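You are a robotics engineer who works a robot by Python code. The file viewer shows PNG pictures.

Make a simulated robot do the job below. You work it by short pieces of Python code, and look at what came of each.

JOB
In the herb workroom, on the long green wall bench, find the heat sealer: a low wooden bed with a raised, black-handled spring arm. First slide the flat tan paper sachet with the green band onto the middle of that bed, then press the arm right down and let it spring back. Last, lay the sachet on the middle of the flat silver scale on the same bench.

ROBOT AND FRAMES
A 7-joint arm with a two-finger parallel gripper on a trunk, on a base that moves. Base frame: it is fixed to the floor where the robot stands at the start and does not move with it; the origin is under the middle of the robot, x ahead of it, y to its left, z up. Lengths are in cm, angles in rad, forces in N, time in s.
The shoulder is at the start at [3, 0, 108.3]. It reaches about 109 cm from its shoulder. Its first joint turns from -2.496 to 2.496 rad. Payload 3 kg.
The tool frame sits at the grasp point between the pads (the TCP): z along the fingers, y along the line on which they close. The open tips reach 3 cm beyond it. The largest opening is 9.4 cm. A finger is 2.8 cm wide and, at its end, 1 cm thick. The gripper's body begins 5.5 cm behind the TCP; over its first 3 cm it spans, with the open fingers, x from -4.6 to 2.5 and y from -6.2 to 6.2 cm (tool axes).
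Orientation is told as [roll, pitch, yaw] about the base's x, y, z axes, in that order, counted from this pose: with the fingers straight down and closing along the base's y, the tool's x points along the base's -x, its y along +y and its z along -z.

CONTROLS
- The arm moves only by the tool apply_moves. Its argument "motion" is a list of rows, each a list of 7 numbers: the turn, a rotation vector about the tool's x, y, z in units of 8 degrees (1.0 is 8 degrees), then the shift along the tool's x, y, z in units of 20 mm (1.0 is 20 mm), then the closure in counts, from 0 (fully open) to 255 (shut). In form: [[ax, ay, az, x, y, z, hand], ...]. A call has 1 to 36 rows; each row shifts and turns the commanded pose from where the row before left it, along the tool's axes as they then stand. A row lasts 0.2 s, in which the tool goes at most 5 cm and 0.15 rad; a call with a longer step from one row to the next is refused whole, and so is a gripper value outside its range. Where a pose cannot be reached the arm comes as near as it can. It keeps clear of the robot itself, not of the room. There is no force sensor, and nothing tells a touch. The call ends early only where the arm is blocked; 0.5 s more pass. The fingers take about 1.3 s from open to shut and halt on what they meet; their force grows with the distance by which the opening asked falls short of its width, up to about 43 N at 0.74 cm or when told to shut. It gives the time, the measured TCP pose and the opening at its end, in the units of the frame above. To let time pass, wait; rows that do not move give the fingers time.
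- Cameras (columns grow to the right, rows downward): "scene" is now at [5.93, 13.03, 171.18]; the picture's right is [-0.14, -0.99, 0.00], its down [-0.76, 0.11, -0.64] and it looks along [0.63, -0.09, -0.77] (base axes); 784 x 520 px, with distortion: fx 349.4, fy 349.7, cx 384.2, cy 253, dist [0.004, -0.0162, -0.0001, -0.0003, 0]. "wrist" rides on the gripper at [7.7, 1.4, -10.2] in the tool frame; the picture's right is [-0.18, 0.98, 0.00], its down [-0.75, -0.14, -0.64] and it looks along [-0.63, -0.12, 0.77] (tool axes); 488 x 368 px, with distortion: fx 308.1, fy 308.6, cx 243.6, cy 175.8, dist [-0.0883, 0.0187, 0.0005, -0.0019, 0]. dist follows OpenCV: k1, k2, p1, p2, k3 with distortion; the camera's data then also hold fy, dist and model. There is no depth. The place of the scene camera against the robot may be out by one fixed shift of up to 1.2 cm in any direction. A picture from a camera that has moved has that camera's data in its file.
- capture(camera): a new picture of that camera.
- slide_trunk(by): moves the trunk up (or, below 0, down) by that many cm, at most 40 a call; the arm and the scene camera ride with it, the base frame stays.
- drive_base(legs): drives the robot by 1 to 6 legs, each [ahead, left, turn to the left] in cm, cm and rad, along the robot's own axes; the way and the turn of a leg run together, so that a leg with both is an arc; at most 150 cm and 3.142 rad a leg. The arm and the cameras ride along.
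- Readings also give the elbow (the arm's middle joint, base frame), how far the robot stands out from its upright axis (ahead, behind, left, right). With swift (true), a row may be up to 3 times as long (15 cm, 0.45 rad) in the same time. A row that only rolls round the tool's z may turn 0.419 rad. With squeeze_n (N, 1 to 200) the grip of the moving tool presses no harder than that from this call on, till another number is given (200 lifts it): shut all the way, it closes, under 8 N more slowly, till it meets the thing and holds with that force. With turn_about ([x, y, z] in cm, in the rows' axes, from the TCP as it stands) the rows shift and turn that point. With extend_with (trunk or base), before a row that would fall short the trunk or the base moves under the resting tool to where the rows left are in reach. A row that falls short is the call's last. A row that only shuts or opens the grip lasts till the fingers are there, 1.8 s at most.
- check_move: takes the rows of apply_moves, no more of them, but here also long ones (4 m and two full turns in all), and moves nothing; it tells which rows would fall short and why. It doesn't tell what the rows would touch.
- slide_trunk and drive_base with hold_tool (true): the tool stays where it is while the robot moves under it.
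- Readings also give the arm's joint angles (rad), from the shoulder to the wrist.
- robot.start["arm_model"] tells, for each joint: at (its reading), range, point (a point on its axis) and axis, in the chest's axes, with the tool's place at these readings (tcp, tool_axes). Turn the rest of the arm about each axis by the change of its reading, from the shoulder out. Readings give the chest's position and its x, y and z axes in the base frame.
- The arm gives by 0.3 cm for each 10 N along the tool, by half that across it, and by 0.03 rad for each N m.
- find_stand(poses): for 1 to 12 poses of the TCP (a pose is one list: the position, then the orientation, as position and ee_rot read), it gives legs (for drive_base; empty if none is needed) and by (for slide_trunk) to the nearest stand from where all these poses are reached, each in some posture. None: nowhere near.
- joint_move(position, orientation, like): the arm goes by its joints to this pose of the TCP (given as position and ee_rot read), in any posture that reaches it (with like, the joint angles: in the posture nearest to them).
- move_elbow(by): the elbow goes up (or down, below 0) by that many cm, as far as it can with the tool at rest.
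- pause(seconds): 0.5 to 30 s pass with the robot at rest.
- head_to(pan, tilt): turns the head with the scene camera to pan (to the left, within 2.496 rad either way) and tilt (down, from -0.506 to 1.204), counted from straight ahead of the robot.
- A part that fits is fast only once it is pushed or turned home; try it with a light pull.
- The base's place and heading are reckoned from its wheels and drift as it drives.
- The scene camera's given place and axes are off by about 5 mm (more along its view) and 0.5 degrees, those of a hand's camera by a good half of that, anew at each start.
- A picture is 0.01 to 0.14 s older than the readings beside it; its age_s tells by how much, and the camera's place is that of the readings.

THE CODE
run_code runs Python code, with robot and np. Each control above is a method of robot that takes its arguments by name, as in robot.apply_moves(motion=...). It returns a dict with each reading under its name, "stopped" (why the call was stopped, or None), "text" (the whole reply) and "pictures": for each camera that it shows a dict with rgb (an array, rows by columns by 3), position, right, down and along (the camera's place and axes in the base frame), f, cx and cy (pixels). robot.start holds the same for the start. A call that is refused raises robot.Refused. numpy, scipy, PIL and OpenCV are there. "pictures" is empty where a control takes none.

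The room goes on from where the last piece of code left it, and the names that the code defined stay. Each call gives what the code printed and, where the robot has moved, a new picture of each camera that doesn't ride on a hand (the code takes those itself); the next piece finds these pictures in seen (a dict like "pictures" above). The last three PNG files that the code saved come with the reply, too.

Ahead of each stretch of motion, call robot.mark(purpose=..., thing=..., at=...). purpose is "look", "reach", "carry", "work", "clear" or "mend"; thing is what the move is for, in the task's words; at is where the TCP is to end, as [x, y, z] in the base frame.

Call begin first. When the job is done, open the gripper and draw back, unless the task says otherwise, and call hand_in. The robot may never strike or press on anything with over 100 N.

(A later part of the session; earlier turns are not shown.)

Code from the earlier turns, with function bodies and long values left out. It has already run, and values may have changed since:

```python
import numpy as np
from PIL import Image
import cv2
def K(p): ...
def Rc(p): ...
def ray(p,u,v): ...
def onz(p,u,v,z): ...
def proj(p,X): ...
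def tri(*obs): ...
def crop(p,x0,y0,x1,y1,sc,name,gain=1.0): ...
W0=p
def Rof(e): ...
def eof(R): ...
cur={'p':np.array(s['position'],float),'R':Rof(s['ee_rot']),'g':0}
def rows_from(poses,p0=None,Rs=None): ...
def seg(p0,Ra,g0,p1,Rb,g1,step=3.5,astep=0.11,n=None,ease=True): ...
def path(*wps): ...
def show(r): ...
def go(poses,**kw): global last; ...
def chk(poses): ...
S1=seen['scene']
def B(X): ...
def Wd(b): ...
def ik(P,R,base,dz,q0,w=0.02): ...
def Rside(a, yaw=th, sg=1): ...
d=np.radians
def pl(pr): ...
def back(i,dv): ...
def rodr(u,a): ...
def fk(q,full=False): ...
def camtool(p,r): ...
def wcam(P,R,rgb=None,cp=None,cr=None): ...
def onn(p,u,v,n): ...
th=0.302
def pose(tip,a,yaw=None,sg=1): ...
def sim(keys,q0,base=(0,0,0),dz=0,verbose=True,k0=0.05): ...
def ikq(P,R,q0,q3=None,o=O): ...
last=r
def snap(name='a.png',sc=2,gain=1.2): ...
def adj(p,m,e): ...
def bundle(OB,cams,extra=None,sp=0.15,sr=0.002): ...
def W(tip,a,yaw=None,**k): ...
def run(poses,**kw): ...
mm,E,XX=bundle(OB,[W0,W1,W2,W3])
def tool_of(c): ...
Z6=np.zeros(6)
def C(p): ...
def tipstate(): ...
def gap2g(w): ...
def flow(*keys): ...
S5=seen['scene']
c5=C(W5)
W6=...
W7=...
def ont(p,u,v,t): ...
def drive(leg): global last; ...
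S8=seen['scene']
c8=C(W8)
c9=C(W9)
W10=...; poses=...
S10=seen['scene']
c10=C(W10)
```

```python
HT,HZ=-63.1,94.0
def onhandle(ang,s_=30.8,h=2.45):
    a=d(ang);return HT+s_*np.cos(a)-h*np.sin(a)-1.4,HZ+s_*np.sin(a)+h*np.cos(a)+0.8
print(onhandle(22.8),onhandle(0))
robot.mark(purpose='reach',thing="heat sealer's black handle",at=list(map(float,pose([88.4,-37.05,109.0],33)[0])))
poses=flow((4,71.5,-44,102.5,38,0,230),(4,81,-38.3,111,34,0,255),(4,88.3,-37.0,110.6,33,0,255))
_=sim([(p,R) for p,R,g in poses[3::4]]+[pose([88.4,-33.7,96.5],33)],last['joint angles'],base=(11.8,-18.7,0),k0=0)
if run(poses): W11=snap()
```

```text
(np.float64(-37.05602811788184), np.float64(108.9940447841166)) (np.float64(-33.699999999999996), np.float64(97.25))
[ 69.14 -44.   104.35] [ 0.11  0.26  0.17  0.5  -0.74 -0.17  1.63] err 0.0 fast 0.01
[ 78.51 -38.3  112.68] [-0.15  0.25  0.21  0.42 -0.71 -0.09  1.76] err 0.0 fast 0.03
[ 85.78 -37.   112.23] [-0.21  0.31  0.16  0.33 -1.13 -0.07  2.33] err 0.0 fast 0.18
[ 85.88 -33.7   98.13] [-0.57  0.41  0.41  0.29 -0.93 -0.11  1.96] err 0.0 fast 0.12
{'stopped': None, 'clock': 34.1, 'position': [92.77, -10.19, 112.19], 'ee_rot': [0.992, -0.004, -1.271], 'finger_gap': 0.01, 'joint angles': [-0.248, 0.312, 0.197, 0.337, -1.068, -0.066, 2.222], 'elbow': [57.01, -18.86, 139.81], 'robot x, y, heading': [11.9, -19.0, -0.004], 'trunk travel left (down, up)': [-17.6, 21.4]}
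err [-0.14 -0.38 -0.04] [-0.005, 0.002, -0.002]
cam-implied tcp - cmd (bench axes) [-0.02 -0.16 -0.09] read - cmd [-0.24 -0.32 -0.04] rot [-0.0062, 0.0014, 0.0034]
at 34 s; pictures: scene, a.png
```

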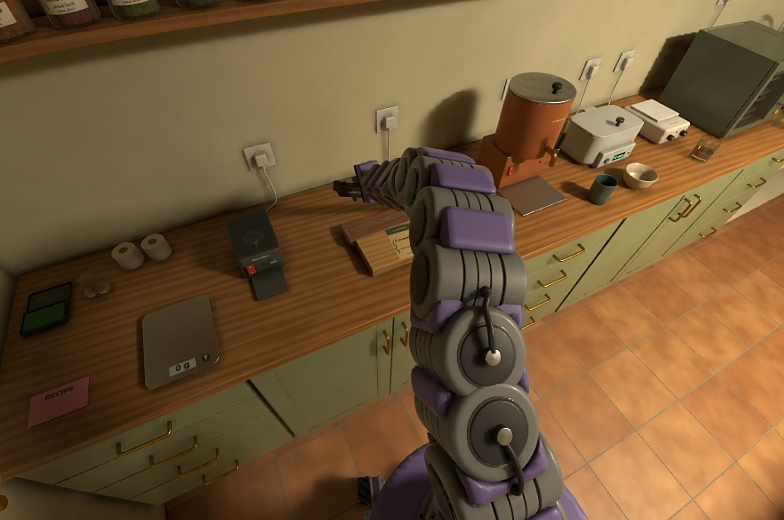

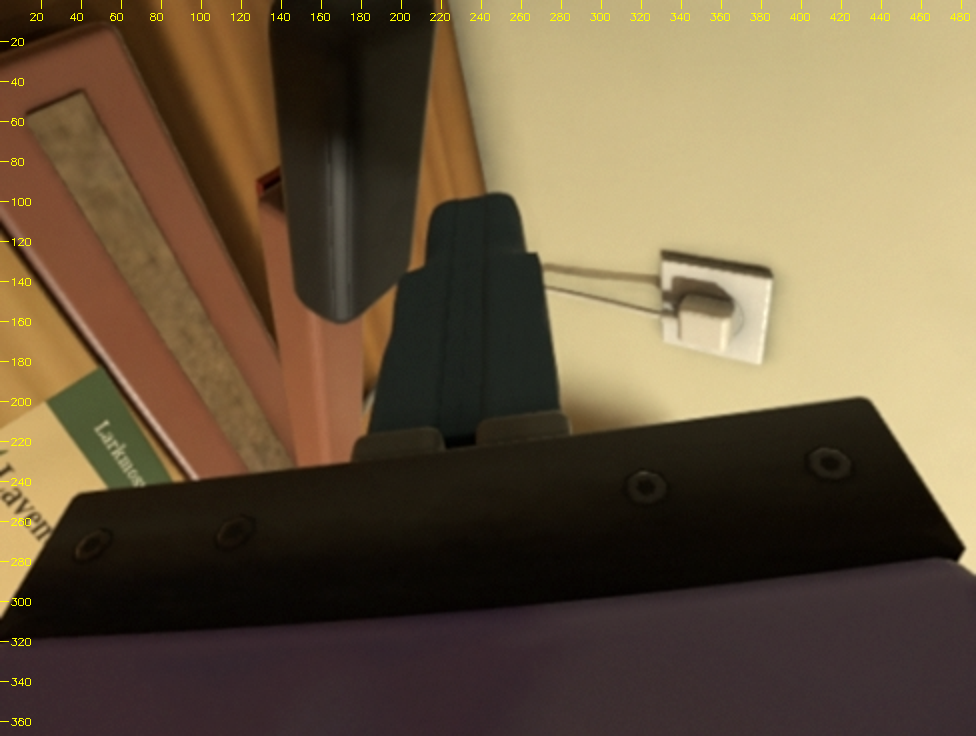

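```python
c11=C(W11)
def armpt(n,s_,h,ang): 
    a=d(ang);return Wd([n,HT+s_*np.cos(a)-h*np.sin(a),HZ+s_*np.sin(a)+h*np.cos(a)])
def overlay(c,ang,name,box=(0,0,300,240),sc=4,gain=1.6):
    x0,y0,x1,y1=box
    a=np.array(Image.fromarray(np.clip(c['rgb']*gain,0,255).astype('uint8')).crop(box).resize(((x1-x0)*sc,(y1-y0)*sc),Image.BICUBIC))
    def line(P,Q,col):
        uv=proj(c,np.linspace(P,Q,12));uv=((uv-[x0,y0]+.5)*sc).astype(np.int32);cv2.polylines(a,[uv],False,col,1)
    for n in(86.2,89.6):
        for h in(0.75,2.45): line(armpt(n,27,h,ang),armpt(n,35.3,h,ang),(0,255,0))
    line(armpt(86.2,27,2.45,ang),armpt(89.6,27,2.45,ang),(0,255,0));line(armpt(86.2,27,.75,ang),armpt(86.2,27,2.45,ang),(0,255,0))
    for h in(-.75,.75): line(armpt(86.8,5,h,ang),armpt(86.8,29.3,h,ang),(0,255,255))
    for n in(86.7,89.1): line(Wd([n,-33.55,91.7]),Wd([n,-55,91.7]),(255,255,0))
    line(Wd([86.7,-33.55,91.7]),Wd([89.1,-33.55,91.7]),(255,255,0))
    Image.fromarray(a).save(name)
overlay(c11,22.8,'a.png')
print([B(onz(c11,u,v,91.7)) for u,v in ((13,56.5),(40,44.5),(49,183),(22.5,200))])
P,R=tool_of(c11);print('tip',B(P+3*R[:,2]))
```

```text
[array([ 86.82, -33.51,  91.7 ]), array([ 89.07, -33.48,  91.7 ]), array([ 83.68, -43.51,  91.7 ]), array([ 81.22, -43.34,  91.7 ])]
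tip [ 88.28 -37.17 110.51]
at 34 s; pictures: a.png
```

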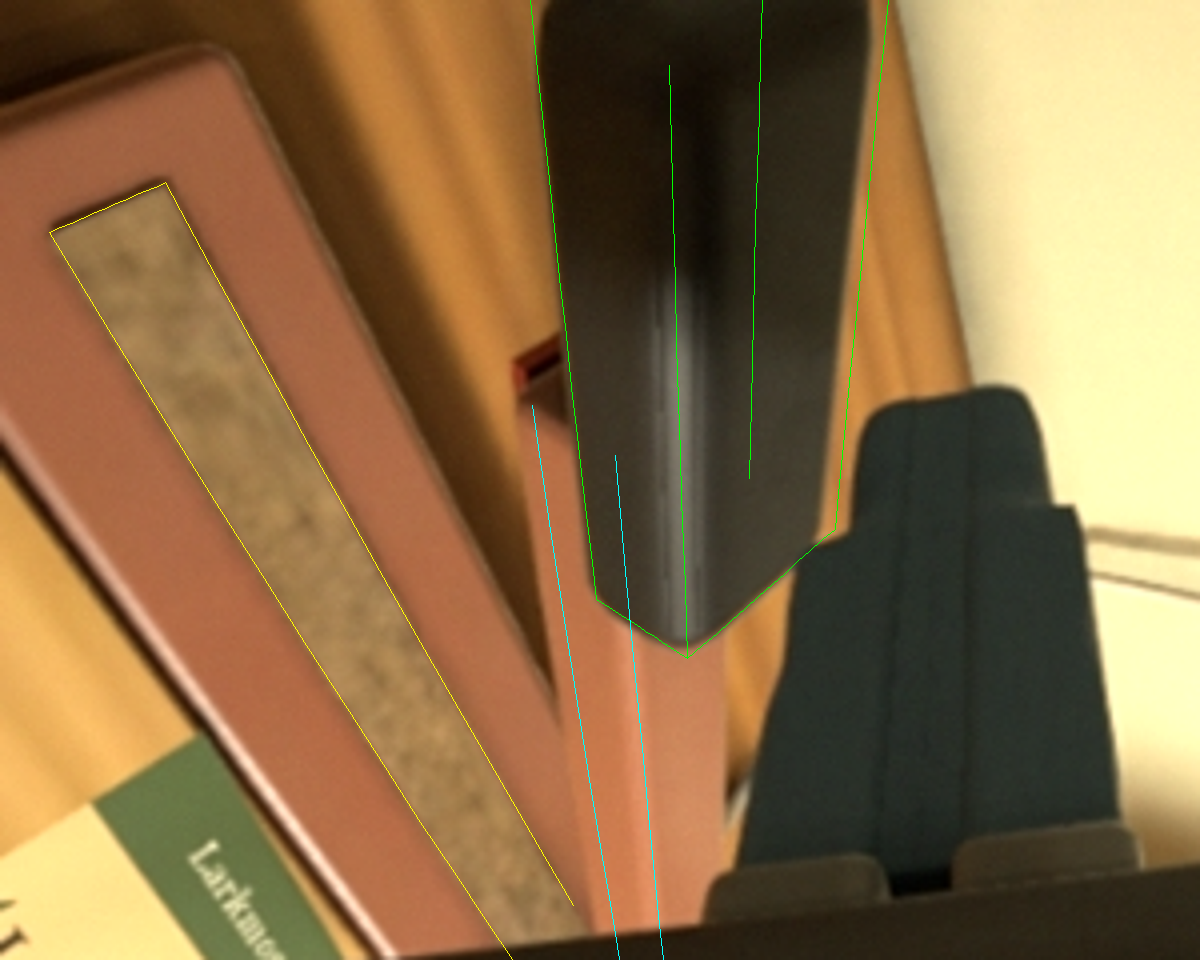

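```python
def hk(rows,ang,tilt=27): 
    t,z=onhandle(ang);return (rows,88.35,t+0.1,z,tilt,0,255)
robot.mark(purpose='work',thing="heat sealer's arm (press it right down)",at=list(map(float,pose([88.35,-33.6,96.3],27)[0])))
poses=flow(hk(2,22.8,31),hk(3,15,28),hk(3,7),hk(4,0))
if run(poses):
    W12=snap();c12=C(W12);overlay(c12,0,'b.png',box=(60,0,400,240),sc=3)
    P,R=tool_of(c12);print('tip',B(P+3*R[:,2]),tipstate())
```

```text
{'stopped': None, 'clock': 36.9, 'position': [91.94, -6.99, 98.74], 'ee_rot': [1.101, -0.004, -1.269], 'finger_gap': 0.01, 'joint angles': [-0.565, 0.41, 0.421, 0.311, -0.757, -0.171, 1.761], 'elbow': [57.53, -15.53, 127.13], 'robot x, y, heading': [11.89, -19.0, -0.006], 'trunk travel left (down, up)': [-17.6, 21.4]}
err [ 0.15 -0.39  0.13] [-0.003, -0.003, -0.0]
cam-implied tcp - cmd (bench axes) [ 0.31 -0.19  0.11] read - cmd [ 0.02 -0.42  0.13] rot [-0.0022, -0.0038, 0.0002]
tip [ 88.66 -33.8   97.37] [ 88.35 -33.6   97.25  27.    -0.   255.  ]
at 37 s; pictures: scene, a.png, b.png
```

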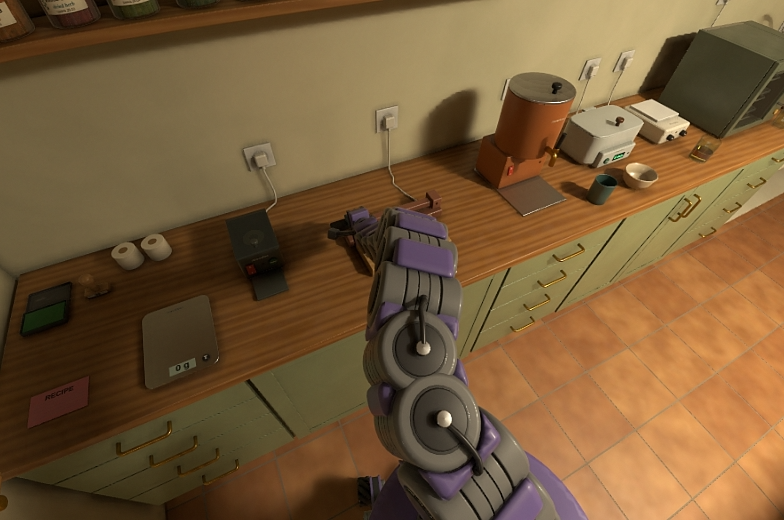

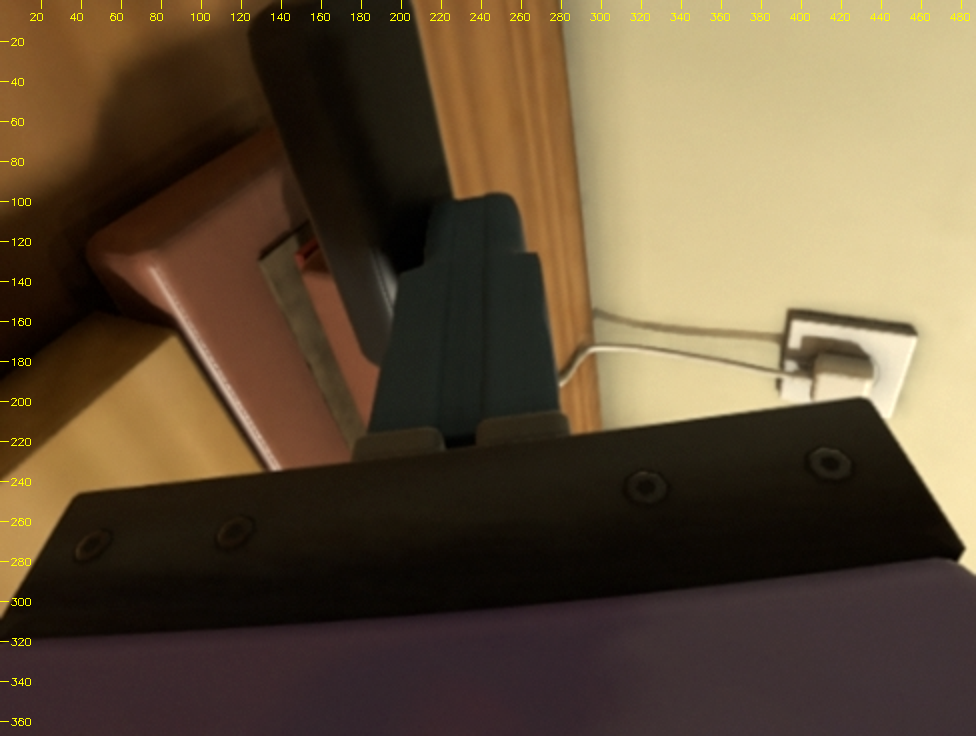

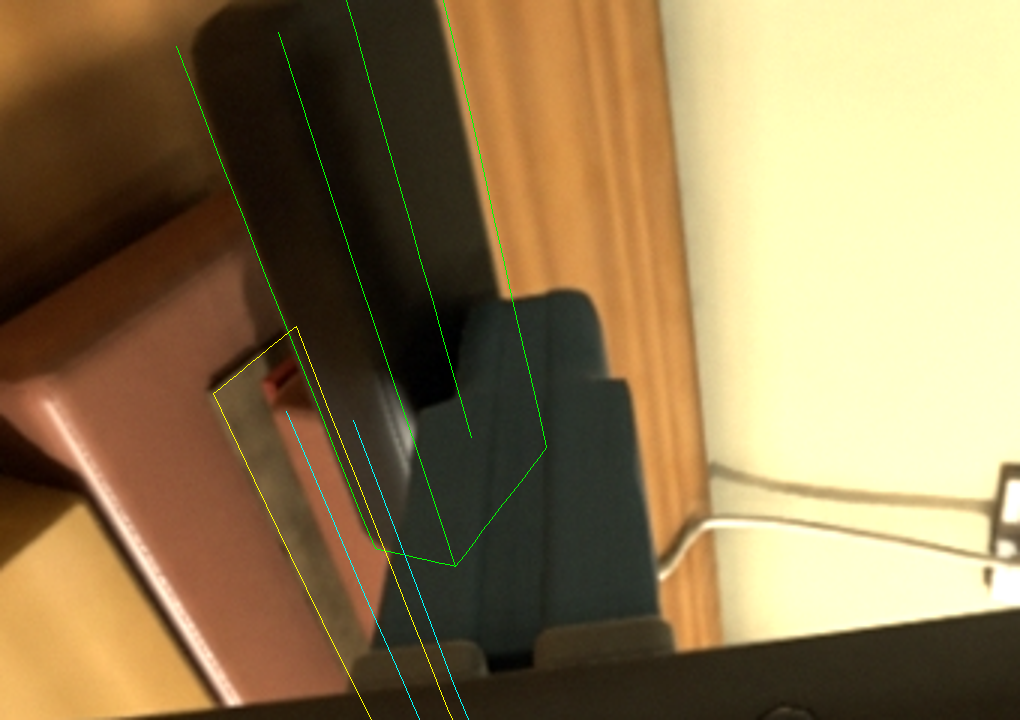

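```python
poses=flow((3,88.35,-33.55,96.35,27,0,255))
if run(poses):
    W13=snap(None);c13=C(W13)
    P,R=tool_of(c13);print('tip',B(P+3*R[:,2]),tipstate())
    crop(W12,100,80,220,240,6,'a.png',2.0);crop(W13,100,80,220,240,6,'b.png',2.0)
```

```text
{'stopped': None, 'clock': 37.7, 'position': [92.01, -6.82, 97.96], 'ee_rot': [1.104, -0.002, -1.266], 'finger_gap': 0.01, 'joint angles': [-0.564, 0.417, 0.415, 0.309, -0.75, -0.176, 1.768], 'elbow': [58.14, -15.26, 126.4], 'robot x, y, heading': [11.9, -19.0, -0.006], 'trunk travel left (down, up)': [-18.4, 20.6]}
err [ 0.23 -0.27  0.25] [-0.001, -0.005, 0.003]
cam-implied tcp - cmd (bench axes) [ 0.18 -0.29  0.12] read - cmd [ 0.14 -0.33  0.25] rot [-0.0043, -0.0046, 0.0026]
tip [ 88.54 -33.84  96.48] [ 88.35 -33.55  96.35  27.    -0.   255.  ]
at 38 s; pictures: scene, a.png, b.png
```

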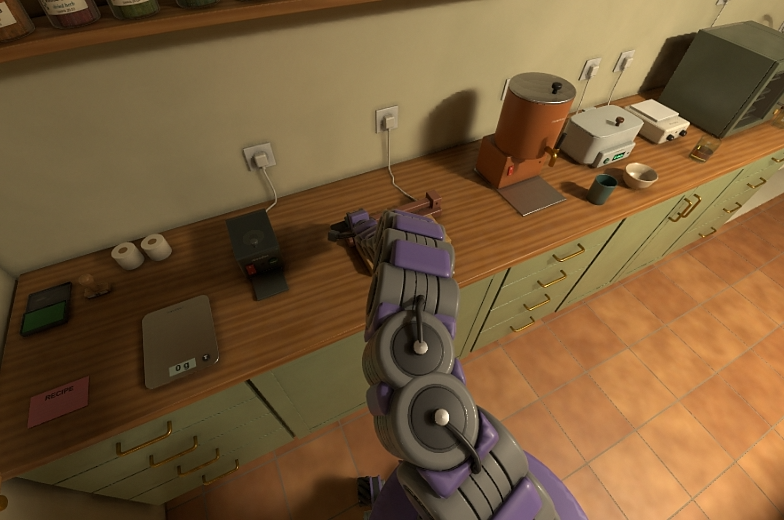

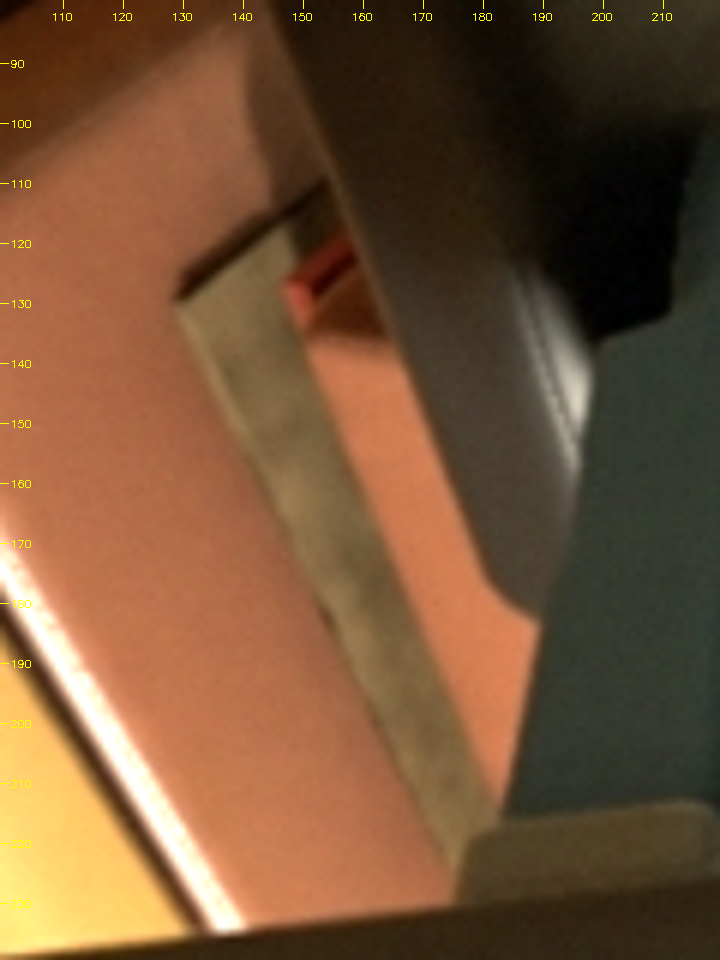

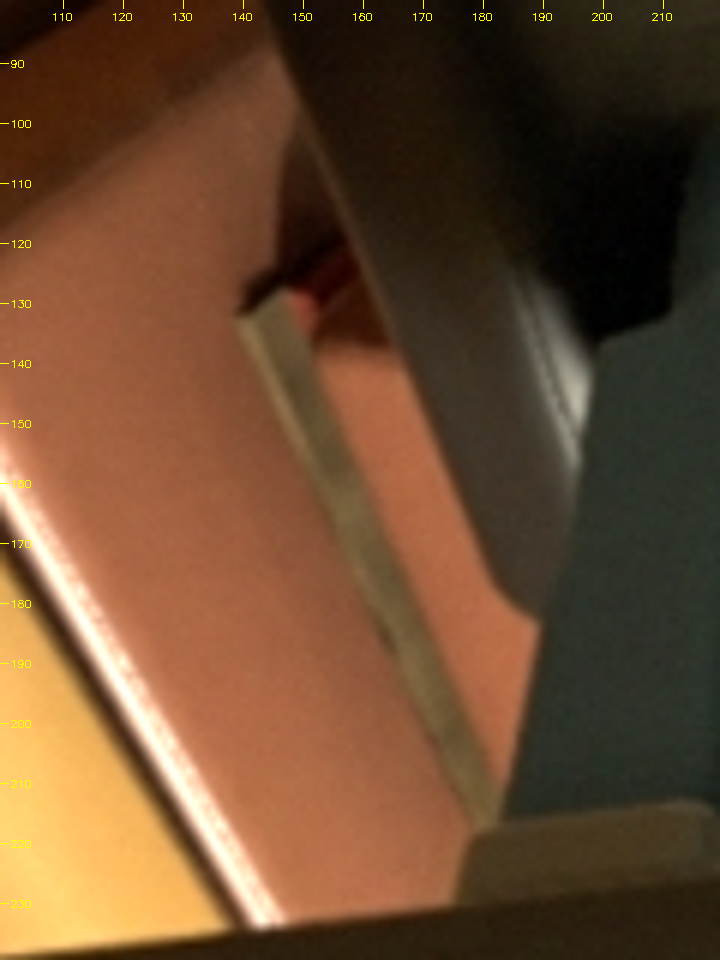

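```python
poses=flow((3,88.35,-33.55,95.65,27,0,255))
if run(poses):
    W14=snap(None);c14=C(W14)
    P,R=tool_of(c14);print('tip',B(P+3*R[:,2]),tipstate())
    crop(W14,100,80,220,240,6,'b.png',2.0)
```

```text
{'stopped': None, 'clock': 38.6, 'position': [92.08, -6.85, 97.79], 'ee_rot': [1.117, -0.005, -1.268], 'finger_gap': 0.01, 'joint angles': [-0.562, 0.422, 0.412, 0.309, -0.745, -0.183, 1.773], 'elbow': [58.09, -15.34, 126.18], 'robot x, y, heading': [11.89, -19.0, -0.006], 'trunk travel left (down, up)': [-18.4, 20.6]}
err [ 0.3  -0.3   0.78] [0.0, -0.018, 0.001]
cam-implied tcp - cmd (bench axes) [ 0.19 -0.19  0.7 ] read - cmd [ 0.2  -0.38  0.78] rot [0.0038, -0.0175, 0.0009]
tip [ 88.56 -33.74  96.4 ] [ 88.35 -33.55  95.65  27.    -0.   255.  ]
at 39 s; pictures: scene, b.png
```

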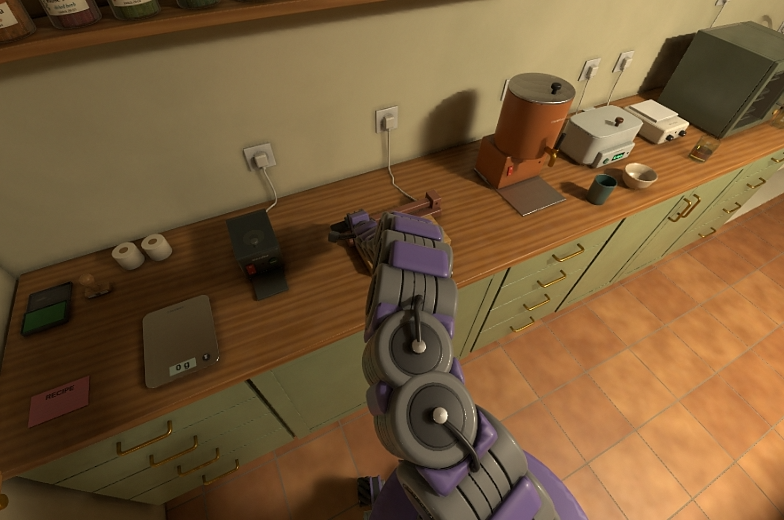

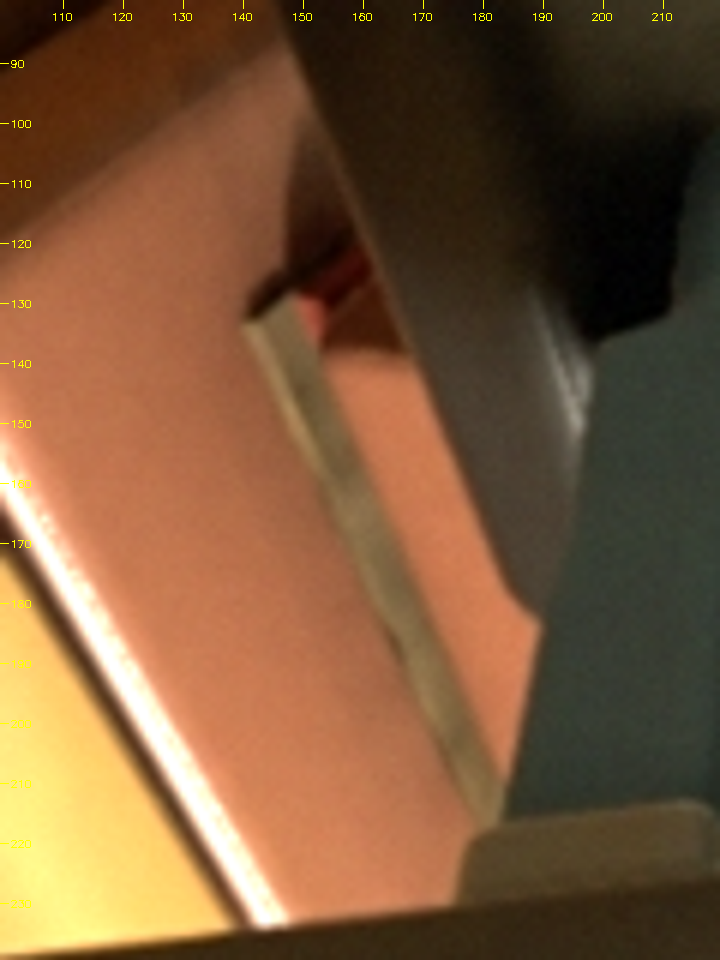

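```python
p0=[(cur['p'].copy(),cur['R'].copy(),255)]*3
poses=p0+flow(hk(2,3),hk(2,13),hk(2,23),(2,87.5,-37.2,111.2,27,0,255))
robot.mark(purpose='clear',thing="heat sealer's arm (let it spring back)",at=list(map(float,poses[-1][0])))
if run(poses):
    robot.mark(purpose='reach',thing='tan paper sachet',at=list(map(float,pose([77.3,-47.2,92.2],35)[0])))
    poses=flow((3,80.5,-39.5,108.5,28,0,255),(3,77.6,-45,100,32,0,255),(4,77.3,-47.2,93.4,35,0,255))
    if run(poses):
        W15=snap();c15=C(W15);P,R=tool_of(c15);print('tip',B(P+3*R[:,2]),tipstate())
```

```text
{'stopped': None, 'clock': 41.9, 'position': [92.25, -10.84, 112.66], 'ee_rot': [1.101, -0.004, -1.268], 'finger_gap': 0.01, 'joint angles': [-0.374, 0.3, 0.353, 0.351, -0.836, -0.101, 1.763], 'elbow': [55.49, -20.95, 138.66], 'robot x, y, heading': [11.89, -19.0, -0.006], 'trunk travel left (down, up)': [-18.4, 20.6]}
err [ 0.2  -0.55  0.1 ] [-0.003, -0.003, 0.001]
{'stopped': None, 'clock': 45.1, 'position': [85.46, -23.08, 95.3], 'ee_rot': [0.961, -0.002, -1.266], 'finger_gap': 0.01, 'joint angles': [-0.124, 0.382, 0.358, 0.386, -1.045, -0.178, 1.761], 'elbow': [55.58, -30.32, 128.48], 'robot x, y, heading': [11.89, -19.0, -0.006], 'trunk travel left (down, up)': [-17.6, 21.4]}
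err [-0.03 -0.28  0.18] [-0.002, -0.002, 0.003]
cam-implied tcp - cmd (bench axes) [ 0.11 -0.12  0.1 ] read - cmd [-0.11 -0.25  0.18] rot [0.0002, -0.0036, 0.0054]
tip [ 77.41 -47.3   93.5 ] [ 77.3 -47.2  93.4  35.   -0.  255. ]
at 45 s; pictures: scene, a.png
```

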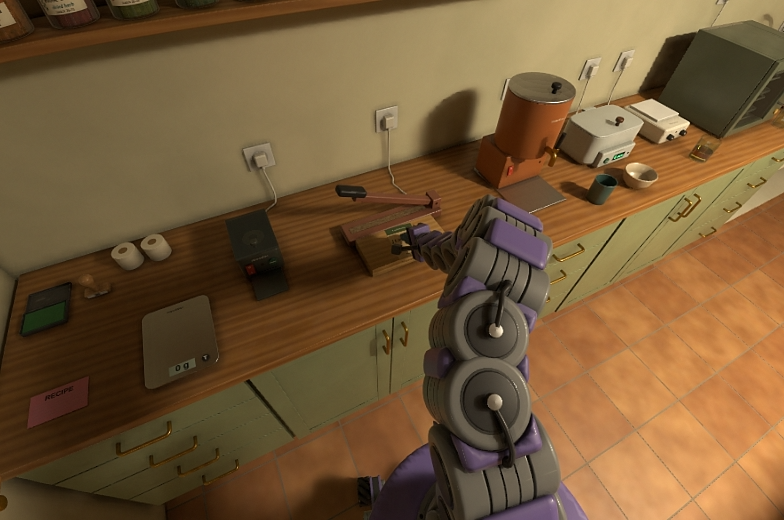

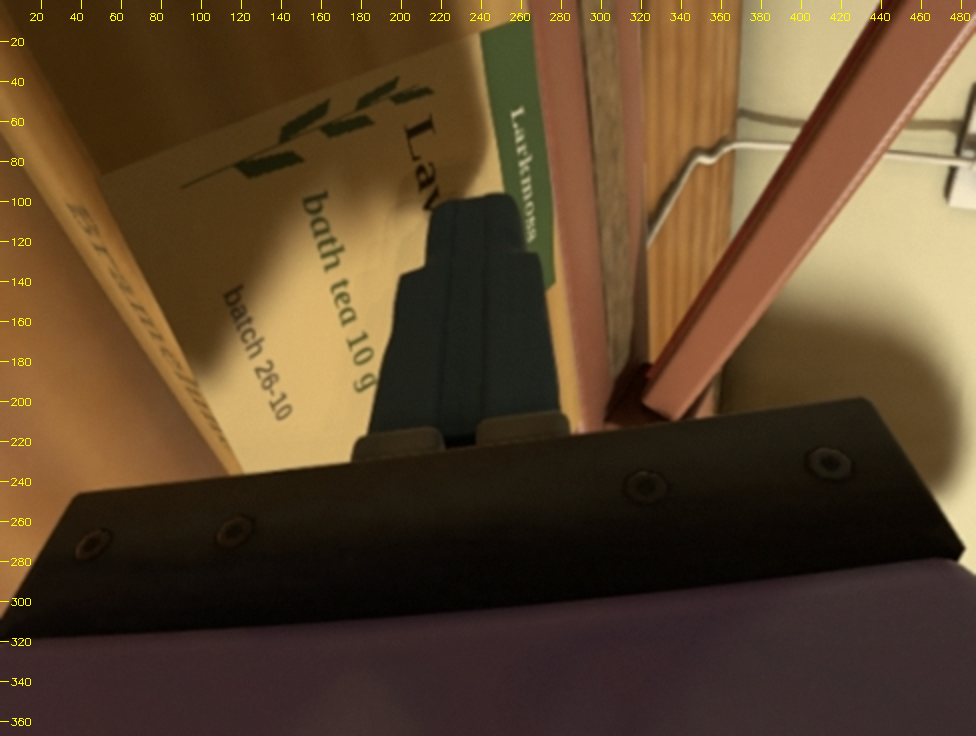

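```python
S15=seen['scene']
for z in (91.5,91.7):
    pts=[B(onz(c15,u,v,z)) for u,v in ((50,87),(267,9),(277,140),(239.5,16.5),(89.5,93.5))];print(z,pts,np.linalg.norm(pts[0]-pts[1]),np.linalg.norm(pts[1]-pts[2]))
crop(S15,125,280,235,400,9,'a.png',1.6)
crop(S5,210,245,310,345,9,'b.png',1.6)
```

```text
91.5 [array([ 71.03, -42.46,  91.5 ]), array([ 84.19, -43.69,  91.5 ]), array([ 83.3, -52.5,  91.5]), array([ 81.43, -43.36,  91.5 ]), array([ 72.13, -43.24,  91.5 ])] 13.209455776842066 8.853553672585216
91.7 [array([ 70.97, -42.41,  91.7 ]), array([ 83.87, -43.62,  91.7 ]), array([ 83.  , -52.26,  91.7 ]), array([ 81.17, -43.29,  91.7 ]), array([ 72.04, -43.18,  91.7 ])] 12.964176855752445 8.689157036621765
at 45 s; pictures: a.png, b.png
```

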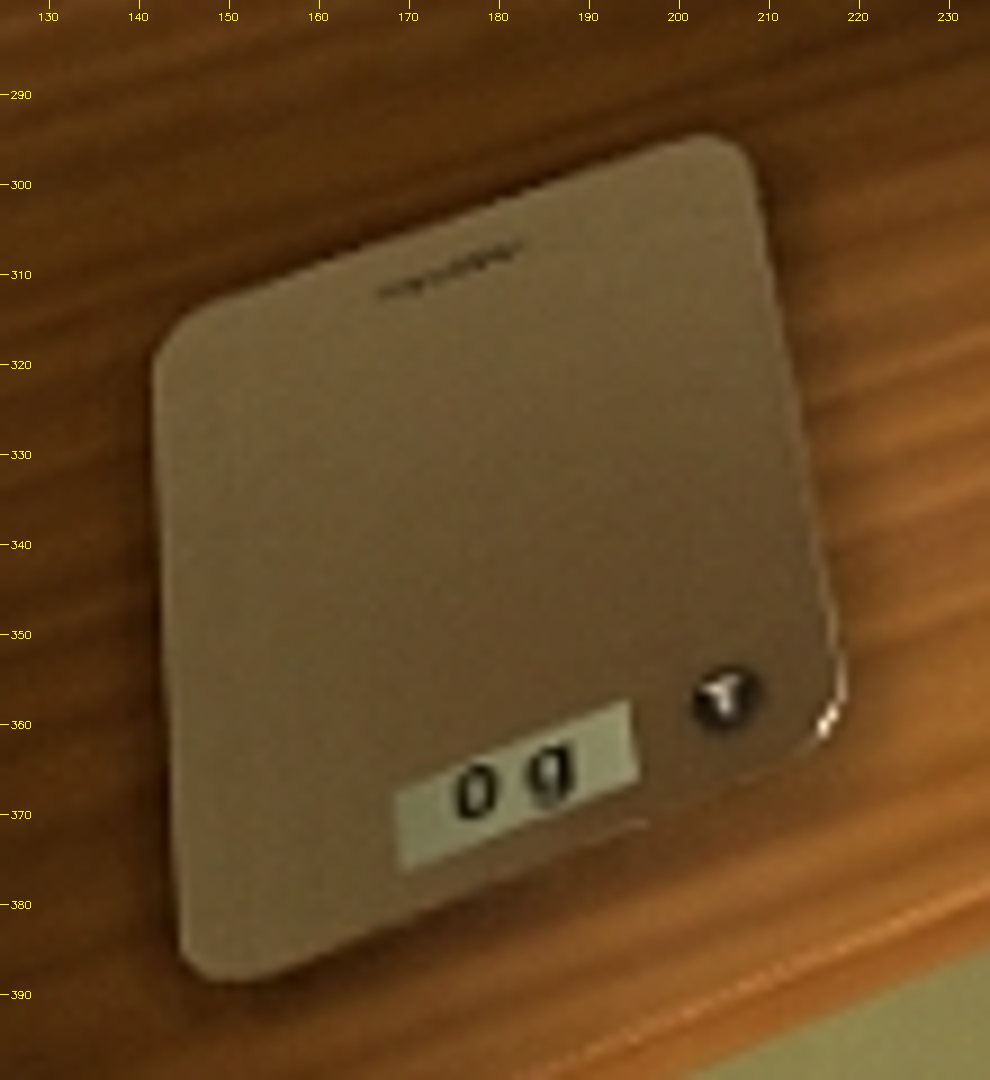

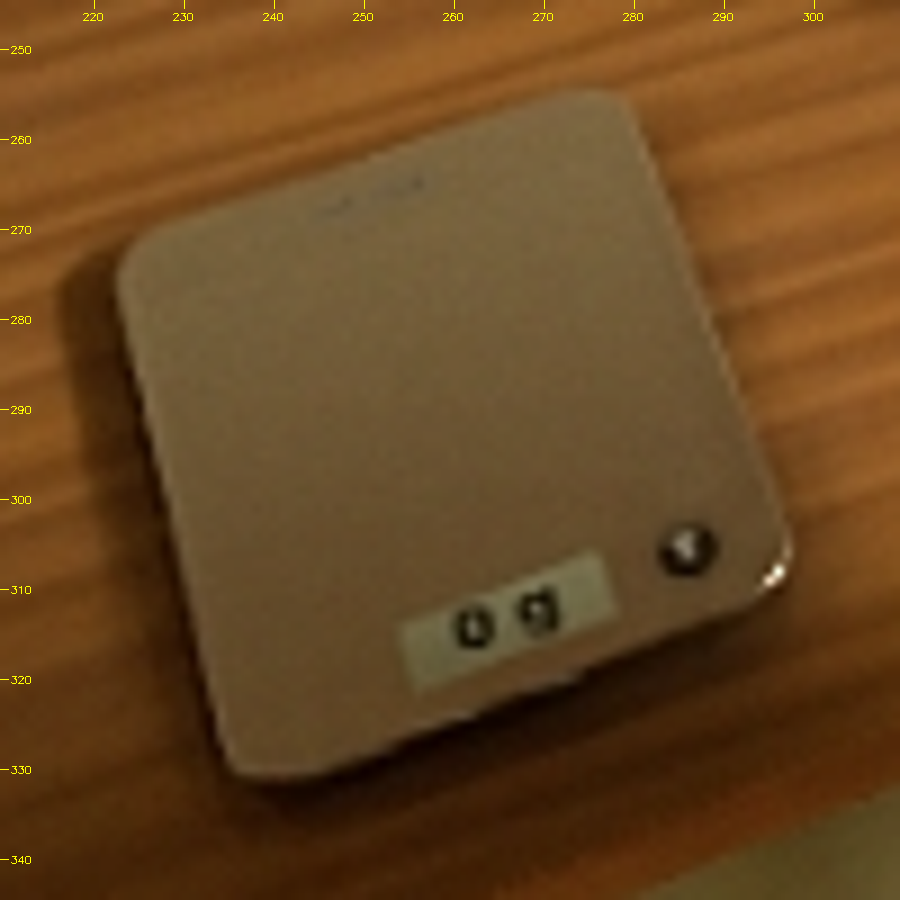

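```python
robot.mark(purpose='work',thing='tan paper sachet (slide it over the edge of the bed)',at=list(map(float,pose([74.4,-47.2,92.0],35)[0])))
poses=path(W([77.3,-47.2,92.0],35,n=3),W([74.4,-47.2,92.0],35,n=5))
if run(poses):
    W16=snap('b.png');c16=C(W16);P,R=tool_of(c16);print('tip',B(P+3*R[:,2]),tipstate())
```

```text
{'stopped': None, 'clock': 47.2, 'position': [82.96, -23.97, 94.08], 'ee_rot': [0.979, -0.002, -1.266], 'finger_gap': 0.01, 'joint angles': [-0.112, 0.379, 0.405, 0.407, -1.037, -0.195, 1.628], 'elbow': [54.02, -31.85, 127.41], 'robot x, y, heading': [11.89, -19.0, -0.006], 'trunk travel left (down, up)': [-18.4, 20.6]}
err [ 0.23 -0.3   0.36] [0.004, -0.019, 0.003]
cam-implied tcp - cmd (bench axes) [ 0.26 -0.24  0.36] read - cmd [ 0.13 -0.36  0.36] rot [0.0054, -0.0187, 0.0026]
tip [ 74.69 -47.43  92.41] [ 74.4 -47.2  92.   35.   -0.  255. ]
at 47 s; pictures: scene, b.png
```

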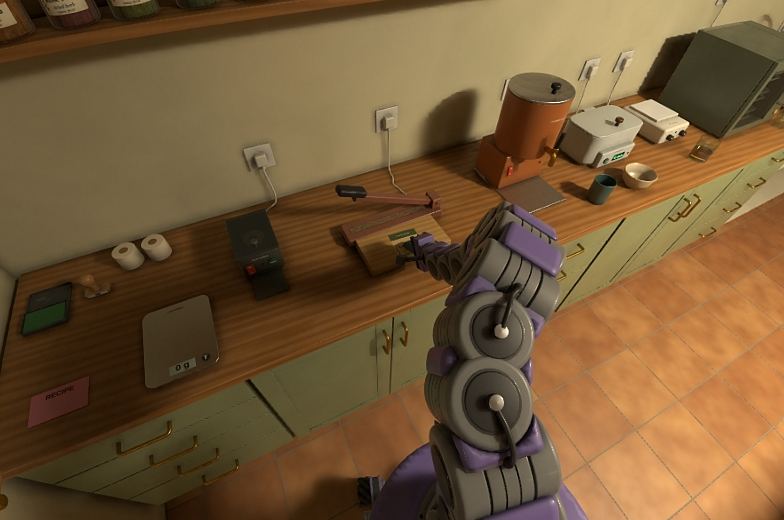

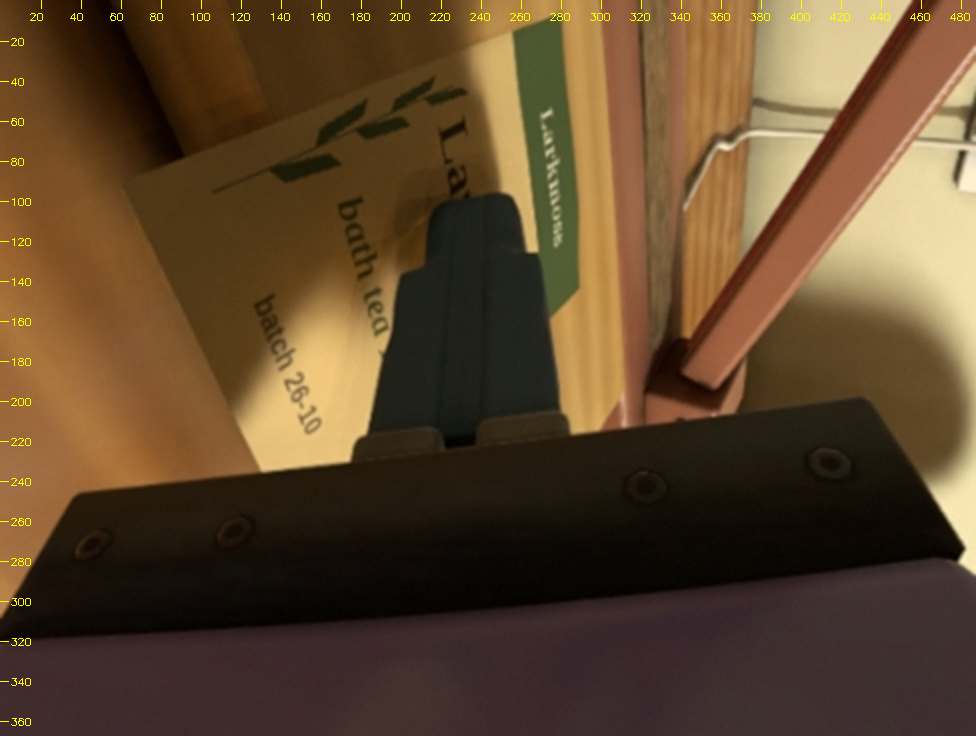

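```python
print([B(onz(c16,u,v,91.62)) for u,v in ((60.5,90),(279.5,7),(289.5,143),(130,234),(135,60))])
robot.mark(purpose='reach',thing='tan paper sachet',at=list(map(float,pose([70.3,-47.0,91.9],15)[0])))
poses=flow((2,74.0,-47.2,93.6,34,0,255),(4,67.8,-47.0,95.2,23,0,225),(4,66.0,-46.9,92.1,15,0,gap2g(3.8)))
if run(poses):
    W17=snap();c17=C(W17);P,R=tool_of(c17);print('tip',B(P+3*R[:,2]),tipstate())
```

```text
[array([ 68.11, -42.44,  91.62]), array([ 81.07, -43.66,  91.62]), array([ 80.45, -52.56,  91.62]), array([ 67.61, -48.34,  91.62]), array([ 70.88, -42.69,  91.62])]
{'stopped': None, 'clock': 49.5, 'position': [74.45, -26.33, 93.04], 'ee_rot': [1.308, 0.001, -1.27], 'finger_gap': 3.86, 'joint angles': [0.108, 0.426, 0.494, 0.489, -1.251, -0.375, 1.281], 'elbow': [46.8, -40.29, 120.17], 'robot x, y, heading': [11.89, -18.99, -0.006], 'trunk travel left (down, up)': [-18.4, 20.6]}
err [ 0.25 -0.32  0.16] [0.001, 0.001, -0.001]
cam-implied tcp - cmd (bench axes) [ 0.27 -0.25  0.15] read - cmd [ 0.15 -0.38  0.16] rot [-0.0008, 0.0009, 0.0027]
tip [ 66.27 -47.15  92.25] [ 66.  -46.9  92.1  15.    0.  151.7]
at 50 s; pictures: scene, a.png
```

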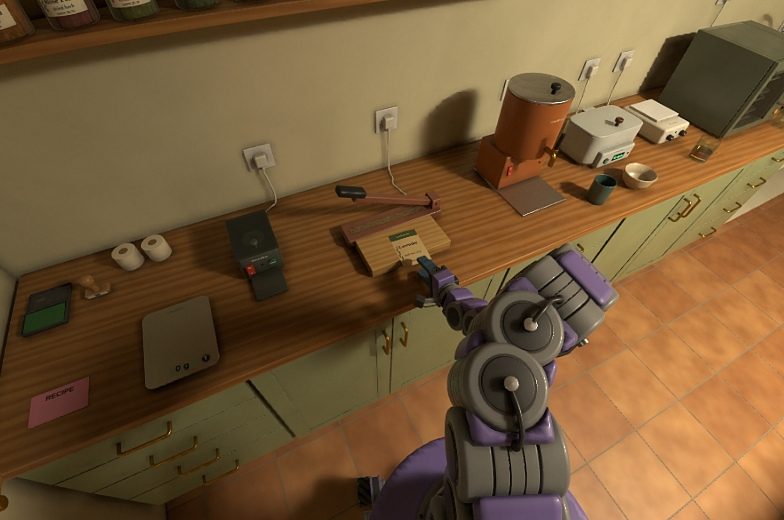

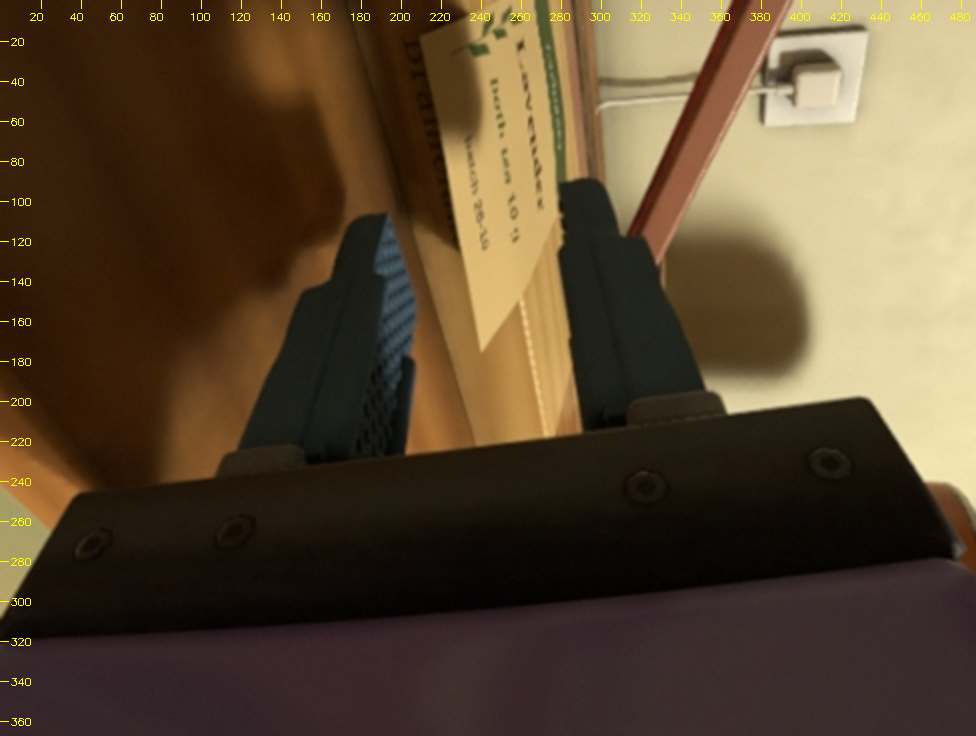

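```python
print(ont(c17,210,17,-42.44),ont(c17,240.5,175.5,-51.4),'front',onn(c17,261,152,70.95),onn(c17,274,216,70.95))
S17=seen['scene']
c0=adj(W0,mm,Z6)
for nm,o in {'btn':[(c0,346.8,28.5),(S5,286,305.5),(S15,205.3,357)],'d1':[(c0,362.7,28.5),(S5,276.2,305.3),(S15,194.5,357.2)],'d2':[(c0,358.7,14.2),(S5,278.3,313),(S15,195.7,366)],'d3':[(c0,399,11.2),(S5,253.8,313.8),(S15,168.3,367.5)]}.items():
    X,e=tri(*o);print(nm,B(X),e,B(tri(*o[1:])[0]))
for z in (89.5,90,90.5):
    print(z,'S15',[B(onz(S15,u,v,z)) for u,v in ((142.7,345),(175,303),(213,328),(180,377.3),(205.3,357))])
    print(z,'W0',[B(onz(c0,u,v,z)) for u,v in ((438,42),(420,101.5),(337,58),(350,11),(346.8,28.5))])
print('sachet on bench, scene vs wrist',[B(onz(S1,u,v,88.05)) for u,v in ((374.3,250.7),(399.5,241.5),(392.8,281.8))],XX['sachFL'],XX['sachFR'],XX['sachNL'])
```

```text
[ 67.88 -42.44  91.27] [ 67.3 -51.4  91.1] front [ 70.95 -52.33  91.45] [ 70.95 -59.09  91.58]
btn [65.14 13.23 90.45] [0.46, 0.14, 0.33] [65.6  13.11 89.78]
d1 [66.2  15.58 90.6 ] [0.45, 0.15, 0.34] [66.61 15.47 89.98]
d2 [63.89 15.67 90.29] [0.43, 0.11, 0.33] [64.39 15.6  89.52]
d3 [65.99 21.49 90.94] [0.45, 0.09, 0.39] [66.63 21.52 89.94]
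89.5 S15 [array([75.74, 27.09, 89.5 ]), array([85.33, 18.6 , 89.5 ]), array([73.04, 10.28, 89.5 ]), array([63.05, 19.31, 89.5 ]), array([65.71, 13.17, 89.5 ])]
89.5 W0 [array([74.58, 27.77, 89.5 ]), array([84.92, 23.07, 89.5 ]), array([69.46, 10.84, 89.5 ]), array([63.02, 15.13, 89.5 ]), array([65.42, 13.85, 89.5 ])]
90 S15 [array([75.38, 26.85, 90.  ]), array([84.9 , 18.41, 90.  ]), array([72.69, 10.15, 90.  ]), array([62.76, 19.12, 90.  ]), array([65.4 , 13.02, 90.  ])]
90 W0 [array([74.31, 27.56, 90.  ]), array([84.56, 22.9 , 90.  ]), array([69.24, 10.78, 90.  ]), array([62.86, 15.03, 90.  ]), array([65.24, 13.77, 90.  ])]
90.5 S15 [array([75.01, 26.62, 90.5 ]), array([84.48, 18.23, 90.5 ]), array([72.34, 10.02, 90.5 ]), array([62.47, 18.93, 90.5 ]), array([65.1 , 12.87, 90.5 ])]
90.5 W0 [array([74.05, 27.34, 90.5 ]), array([84.19, 22.73, 90.5 ]), array([69.02, 10.72, 90.5 ]), array([62.7 , 14.93, 90.5 ]), array([65.06, 13.68, 90.5 ])]
sachet on bench, scene vs wrist [array([ 73.66, -16.79,  88.05]), array([ 73.68, -25.58,  88.05]), array([ 60.69, -16.77,  88.05])] [ 73.27 -16.06  88.25] [ 73.47 -25.02  88.08] [ 60.57 -16.1   87.97]
at 50 s; pictures: none, as the robot has not moved
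```

```python
poses=flow((2,67.5,-46.8,91.8,15,0,gap2g(3.8)),(4,70.1,-46.75,91.8,15,0,gap2g(3.4)))
poses+=[(poses[-1][0],poses[-1][1],255)]
fut=[pose([70,-46.8,97],15),pose([69,-42,104],13),pose([68,-22,105],12),pose([68,0,104],12,th+.04),pose([72.5,19,100],12,th+.075),pose([71.7,19,91.6],30,th+.075),pose([72.6,19,92.2],46,th+.075),pose([67,19,94],46,th+.075)]
_=sim([poses[-1][:2]]+fut,last['joint angles'],base=(11.8,-18.7,0),k0=0)
print(robot.check_move(motion=rows_from(poses+[(p,R,255) for p,R in fut]))['text'])
if run(poses,squeeze_n=15):
    W18=snap();c18=C(W18);P,R=tool_of(c18);print('tip',B(P+3*R[:,2]),tipstate())
```

```text
[ 67.2  -46.75  92.58] [-0.01  0.43  0.48  0.46 -1.16 -0.37  1.4 ] err 0.0 fast 0.04
[ 67.1  -46.8   97.78] [ 0.05  0.37  0.5   0.48 -1.18 -0.33  1.32] err 0.0 fast 0.02
[ 66.08 -42.   104.67] [ 0.12  0.31  0.54  0.56 -1.07 -0.31  1.03] err 0.0 fast 0.05
[ 65.07 -22.   105.62] [-0.17  0.32  0.51  0.65 -0.71 -0.48  0.68] err 5.4 fast 0.05
[ 65.07  -0.12 104.62] [-0.99  0.3   0.63  0.59 -0.28 -0.55  0.8 ] err 5.7 fast 0.06
[ 69.57  18.78 100.62] [-1.86  0.43  0.6   0.28  0.44 -0.31  1.1 ] err 0.0 fast 0.08
[69.11 18.81 93.1 ] [-1.79  0.46  0.53  0.25  0.78 -0.19  0.9 ] err 0.0 fast 0.07
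[70.52 18.84 94.36] [-1.35  0.42  0.26  0.28  1.53 -0.15  0.29] err 0.0 fast 0.19
[64.92 18.84 96.16] [-1.45  0.37  0.33  0.34  1.23 -0.19  0.53] err 0.0 fast 0.09
would fall short: row 10, 11, 12 (row 10: joint 4 at its end (1 is at the shoulder); short by 6.8 cm and 0.0 rad; another posture of the arm reaches the last pose; with extend_with the robot looks for a place from which the rows are in reach)
{'stopped': None, 'clock': 53.8, 'position': [78.39, -24.99, 92.68], 'ee_rot': [1.304, -0.003, -1.267], 'finger_gap': 0.19, 'joint angles': [0.009, 0.424, 0.466, 0.459, -1.148, -0.374, 1.388], 'elbow': [50.02, -37.51, 120.3], 'robot x, y, heading': [11.89, -19.0, -0.006], 'trunk travel left (down, up)': [-17.8, 21.2]}
err [ 0.32 -0.34  0.1 ] [-0.004, 0.004, 0.002]
cam-implied tcp - cmd (bench axes) [ 0.23 -0.34  0.17] read - cmd [ 0.21 -0.42  0.1 ] rot [-0.0023, 0.0019, 0.0034]
tip [ 70.33 -47.08  91.96] [ 70.1  -46.75  91.8   15.     0.   255.  ]
at 54 s; pictures: scene, a.png
```

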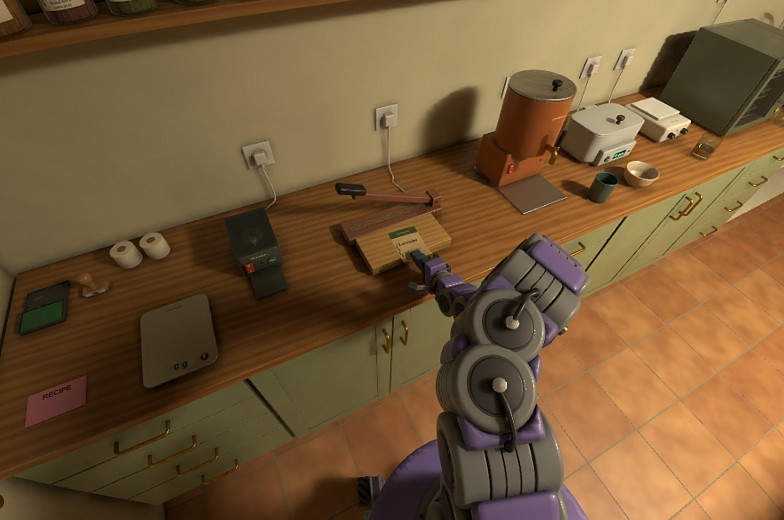

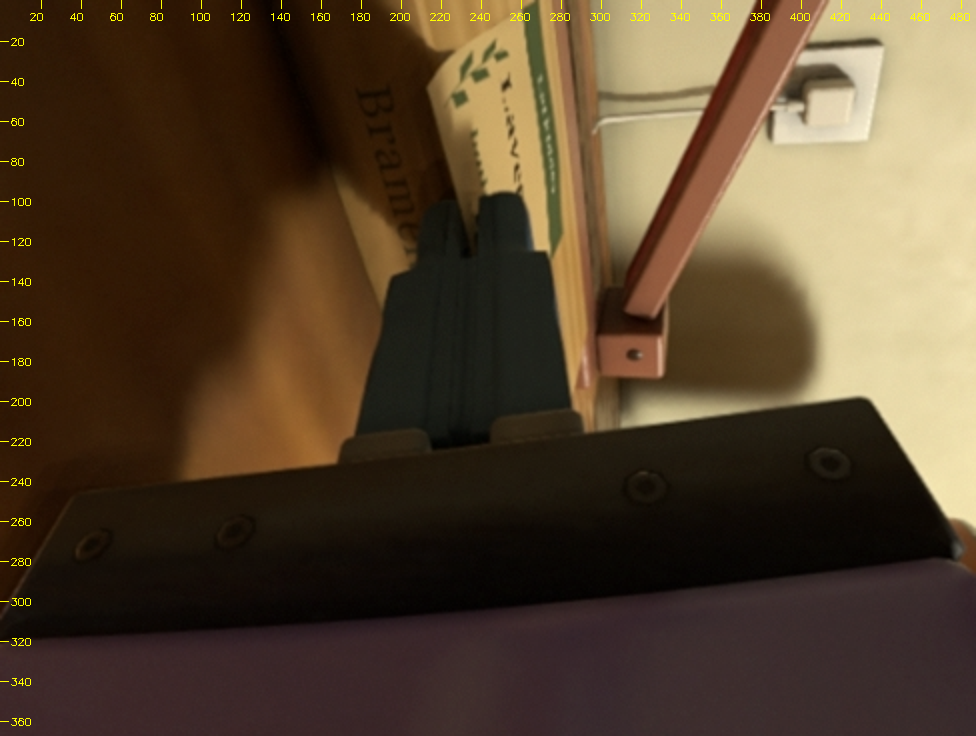

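```python
def carry(nm,am,zm): 
    return flow((3,70.5,-46.7,97,15,0,255),(3,71.5,-42,102.8,17,-.03,255),(5,nm,-24,zm,am,0,255),(6,71,0,103,am-3,.06,255),(6,72,17,102,15,.075,255),(2,72.6,19.2,101.2,14,.075,255))
for v in ((73,22,103),(74,24,103),(74,28,104),(75,20,103)):
    poses=carry(*v)
    rr=np.array(rows_from(poses));print(v,'max step',(2*np.linalg.norm(rr[:,3:6],axis=1)).max().round(2),robot.check_move(motion=rows_from(poses+[(p,R,255) for p,R in fut[-3:]]))['text'][:300])
_=sim([(p,R) for p,R,g in carry(74,24,103)[2::3]]+fut[-3:],last['joint angles'],base=(11.8,-18.7,0),k0=0)
print('printer',B(tri((c0,265,193),(C(W0),265,193.1),(S1,343,208.5))[0]),[B(onz(S15,u,v,88)) for u,v in ((247,281),(284,267))])
```

```text
(73, 22, 103) max step 4.23 every row is in reach
(74, 24, 103) max step 4.27 every row is in reach
(74, 28, 104) max step 4.27 every row is in reach
(75, 20, 103) max step 4.32 every row is in reach
[ 67.6  -46.7   97.78] [ 0.05  0.38  0.48  0.48 -1.15 -0.33  1.33] err 0.0 fast 0.01
[ 68.63 -41.91 103.68] [-0.    0.31  0.54  0.53 -0.93 -0.29  1.06] err 0.0 fast 0.05
[ 70.53 -32.   104.09] [-0.2   0.28  0.52  0.56 -0.56 -0.3   0.87] err 0.0 fast 0.05
[ 71.03 -20.08 104.21] [-0.47  0.27  0.52  0.57 -0.28 -0.35  0.81] err 0.0 fast 0.04
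[ 69.01  -7.61 104.14] [-0.78  0.27  0.54  0.57 -0.12 -0.42  0.82] err 0.0 fast 0.04
[ 68.23   3.18 104.  ] [-1.15  0.28  0.57  0.52  0.04 -0.43  0.87] err 0.0 fast 0.05
[ 68.68  12.55 103.35] [-1.51  0.32  0.57  0.42  0.24 -0.39  0.97] err 0.0 fast 0.05
[ 69.46  18.25 102.28] [-1.7   0.39  0.53  0.33  0.43 -0.34  1.04] err 0.0 fast 0.06
[69.11 18.81 93.1 ] [-1.7   0.45  0.48  0.28  0.75 -0.21  0.95] err 0.0 fast 0.06
[70.52 18.84 94.36] [-1.33  0.42  0.24  0.28  1.53 -0.15  0.3 ] err 0.0 fast 0.19
[64.92 18.84 96.16] [-1.43  0.37  0.31  0.34  1.24 -0.19  0.55] err 0.0 fast 0.09
printer [ 87.9  -12.32  95.16] [array([85.51, -0.56, 88.  ]), array([ 85.91, -11.69,  88.  ])]
at 54 s; pictures: scene
```

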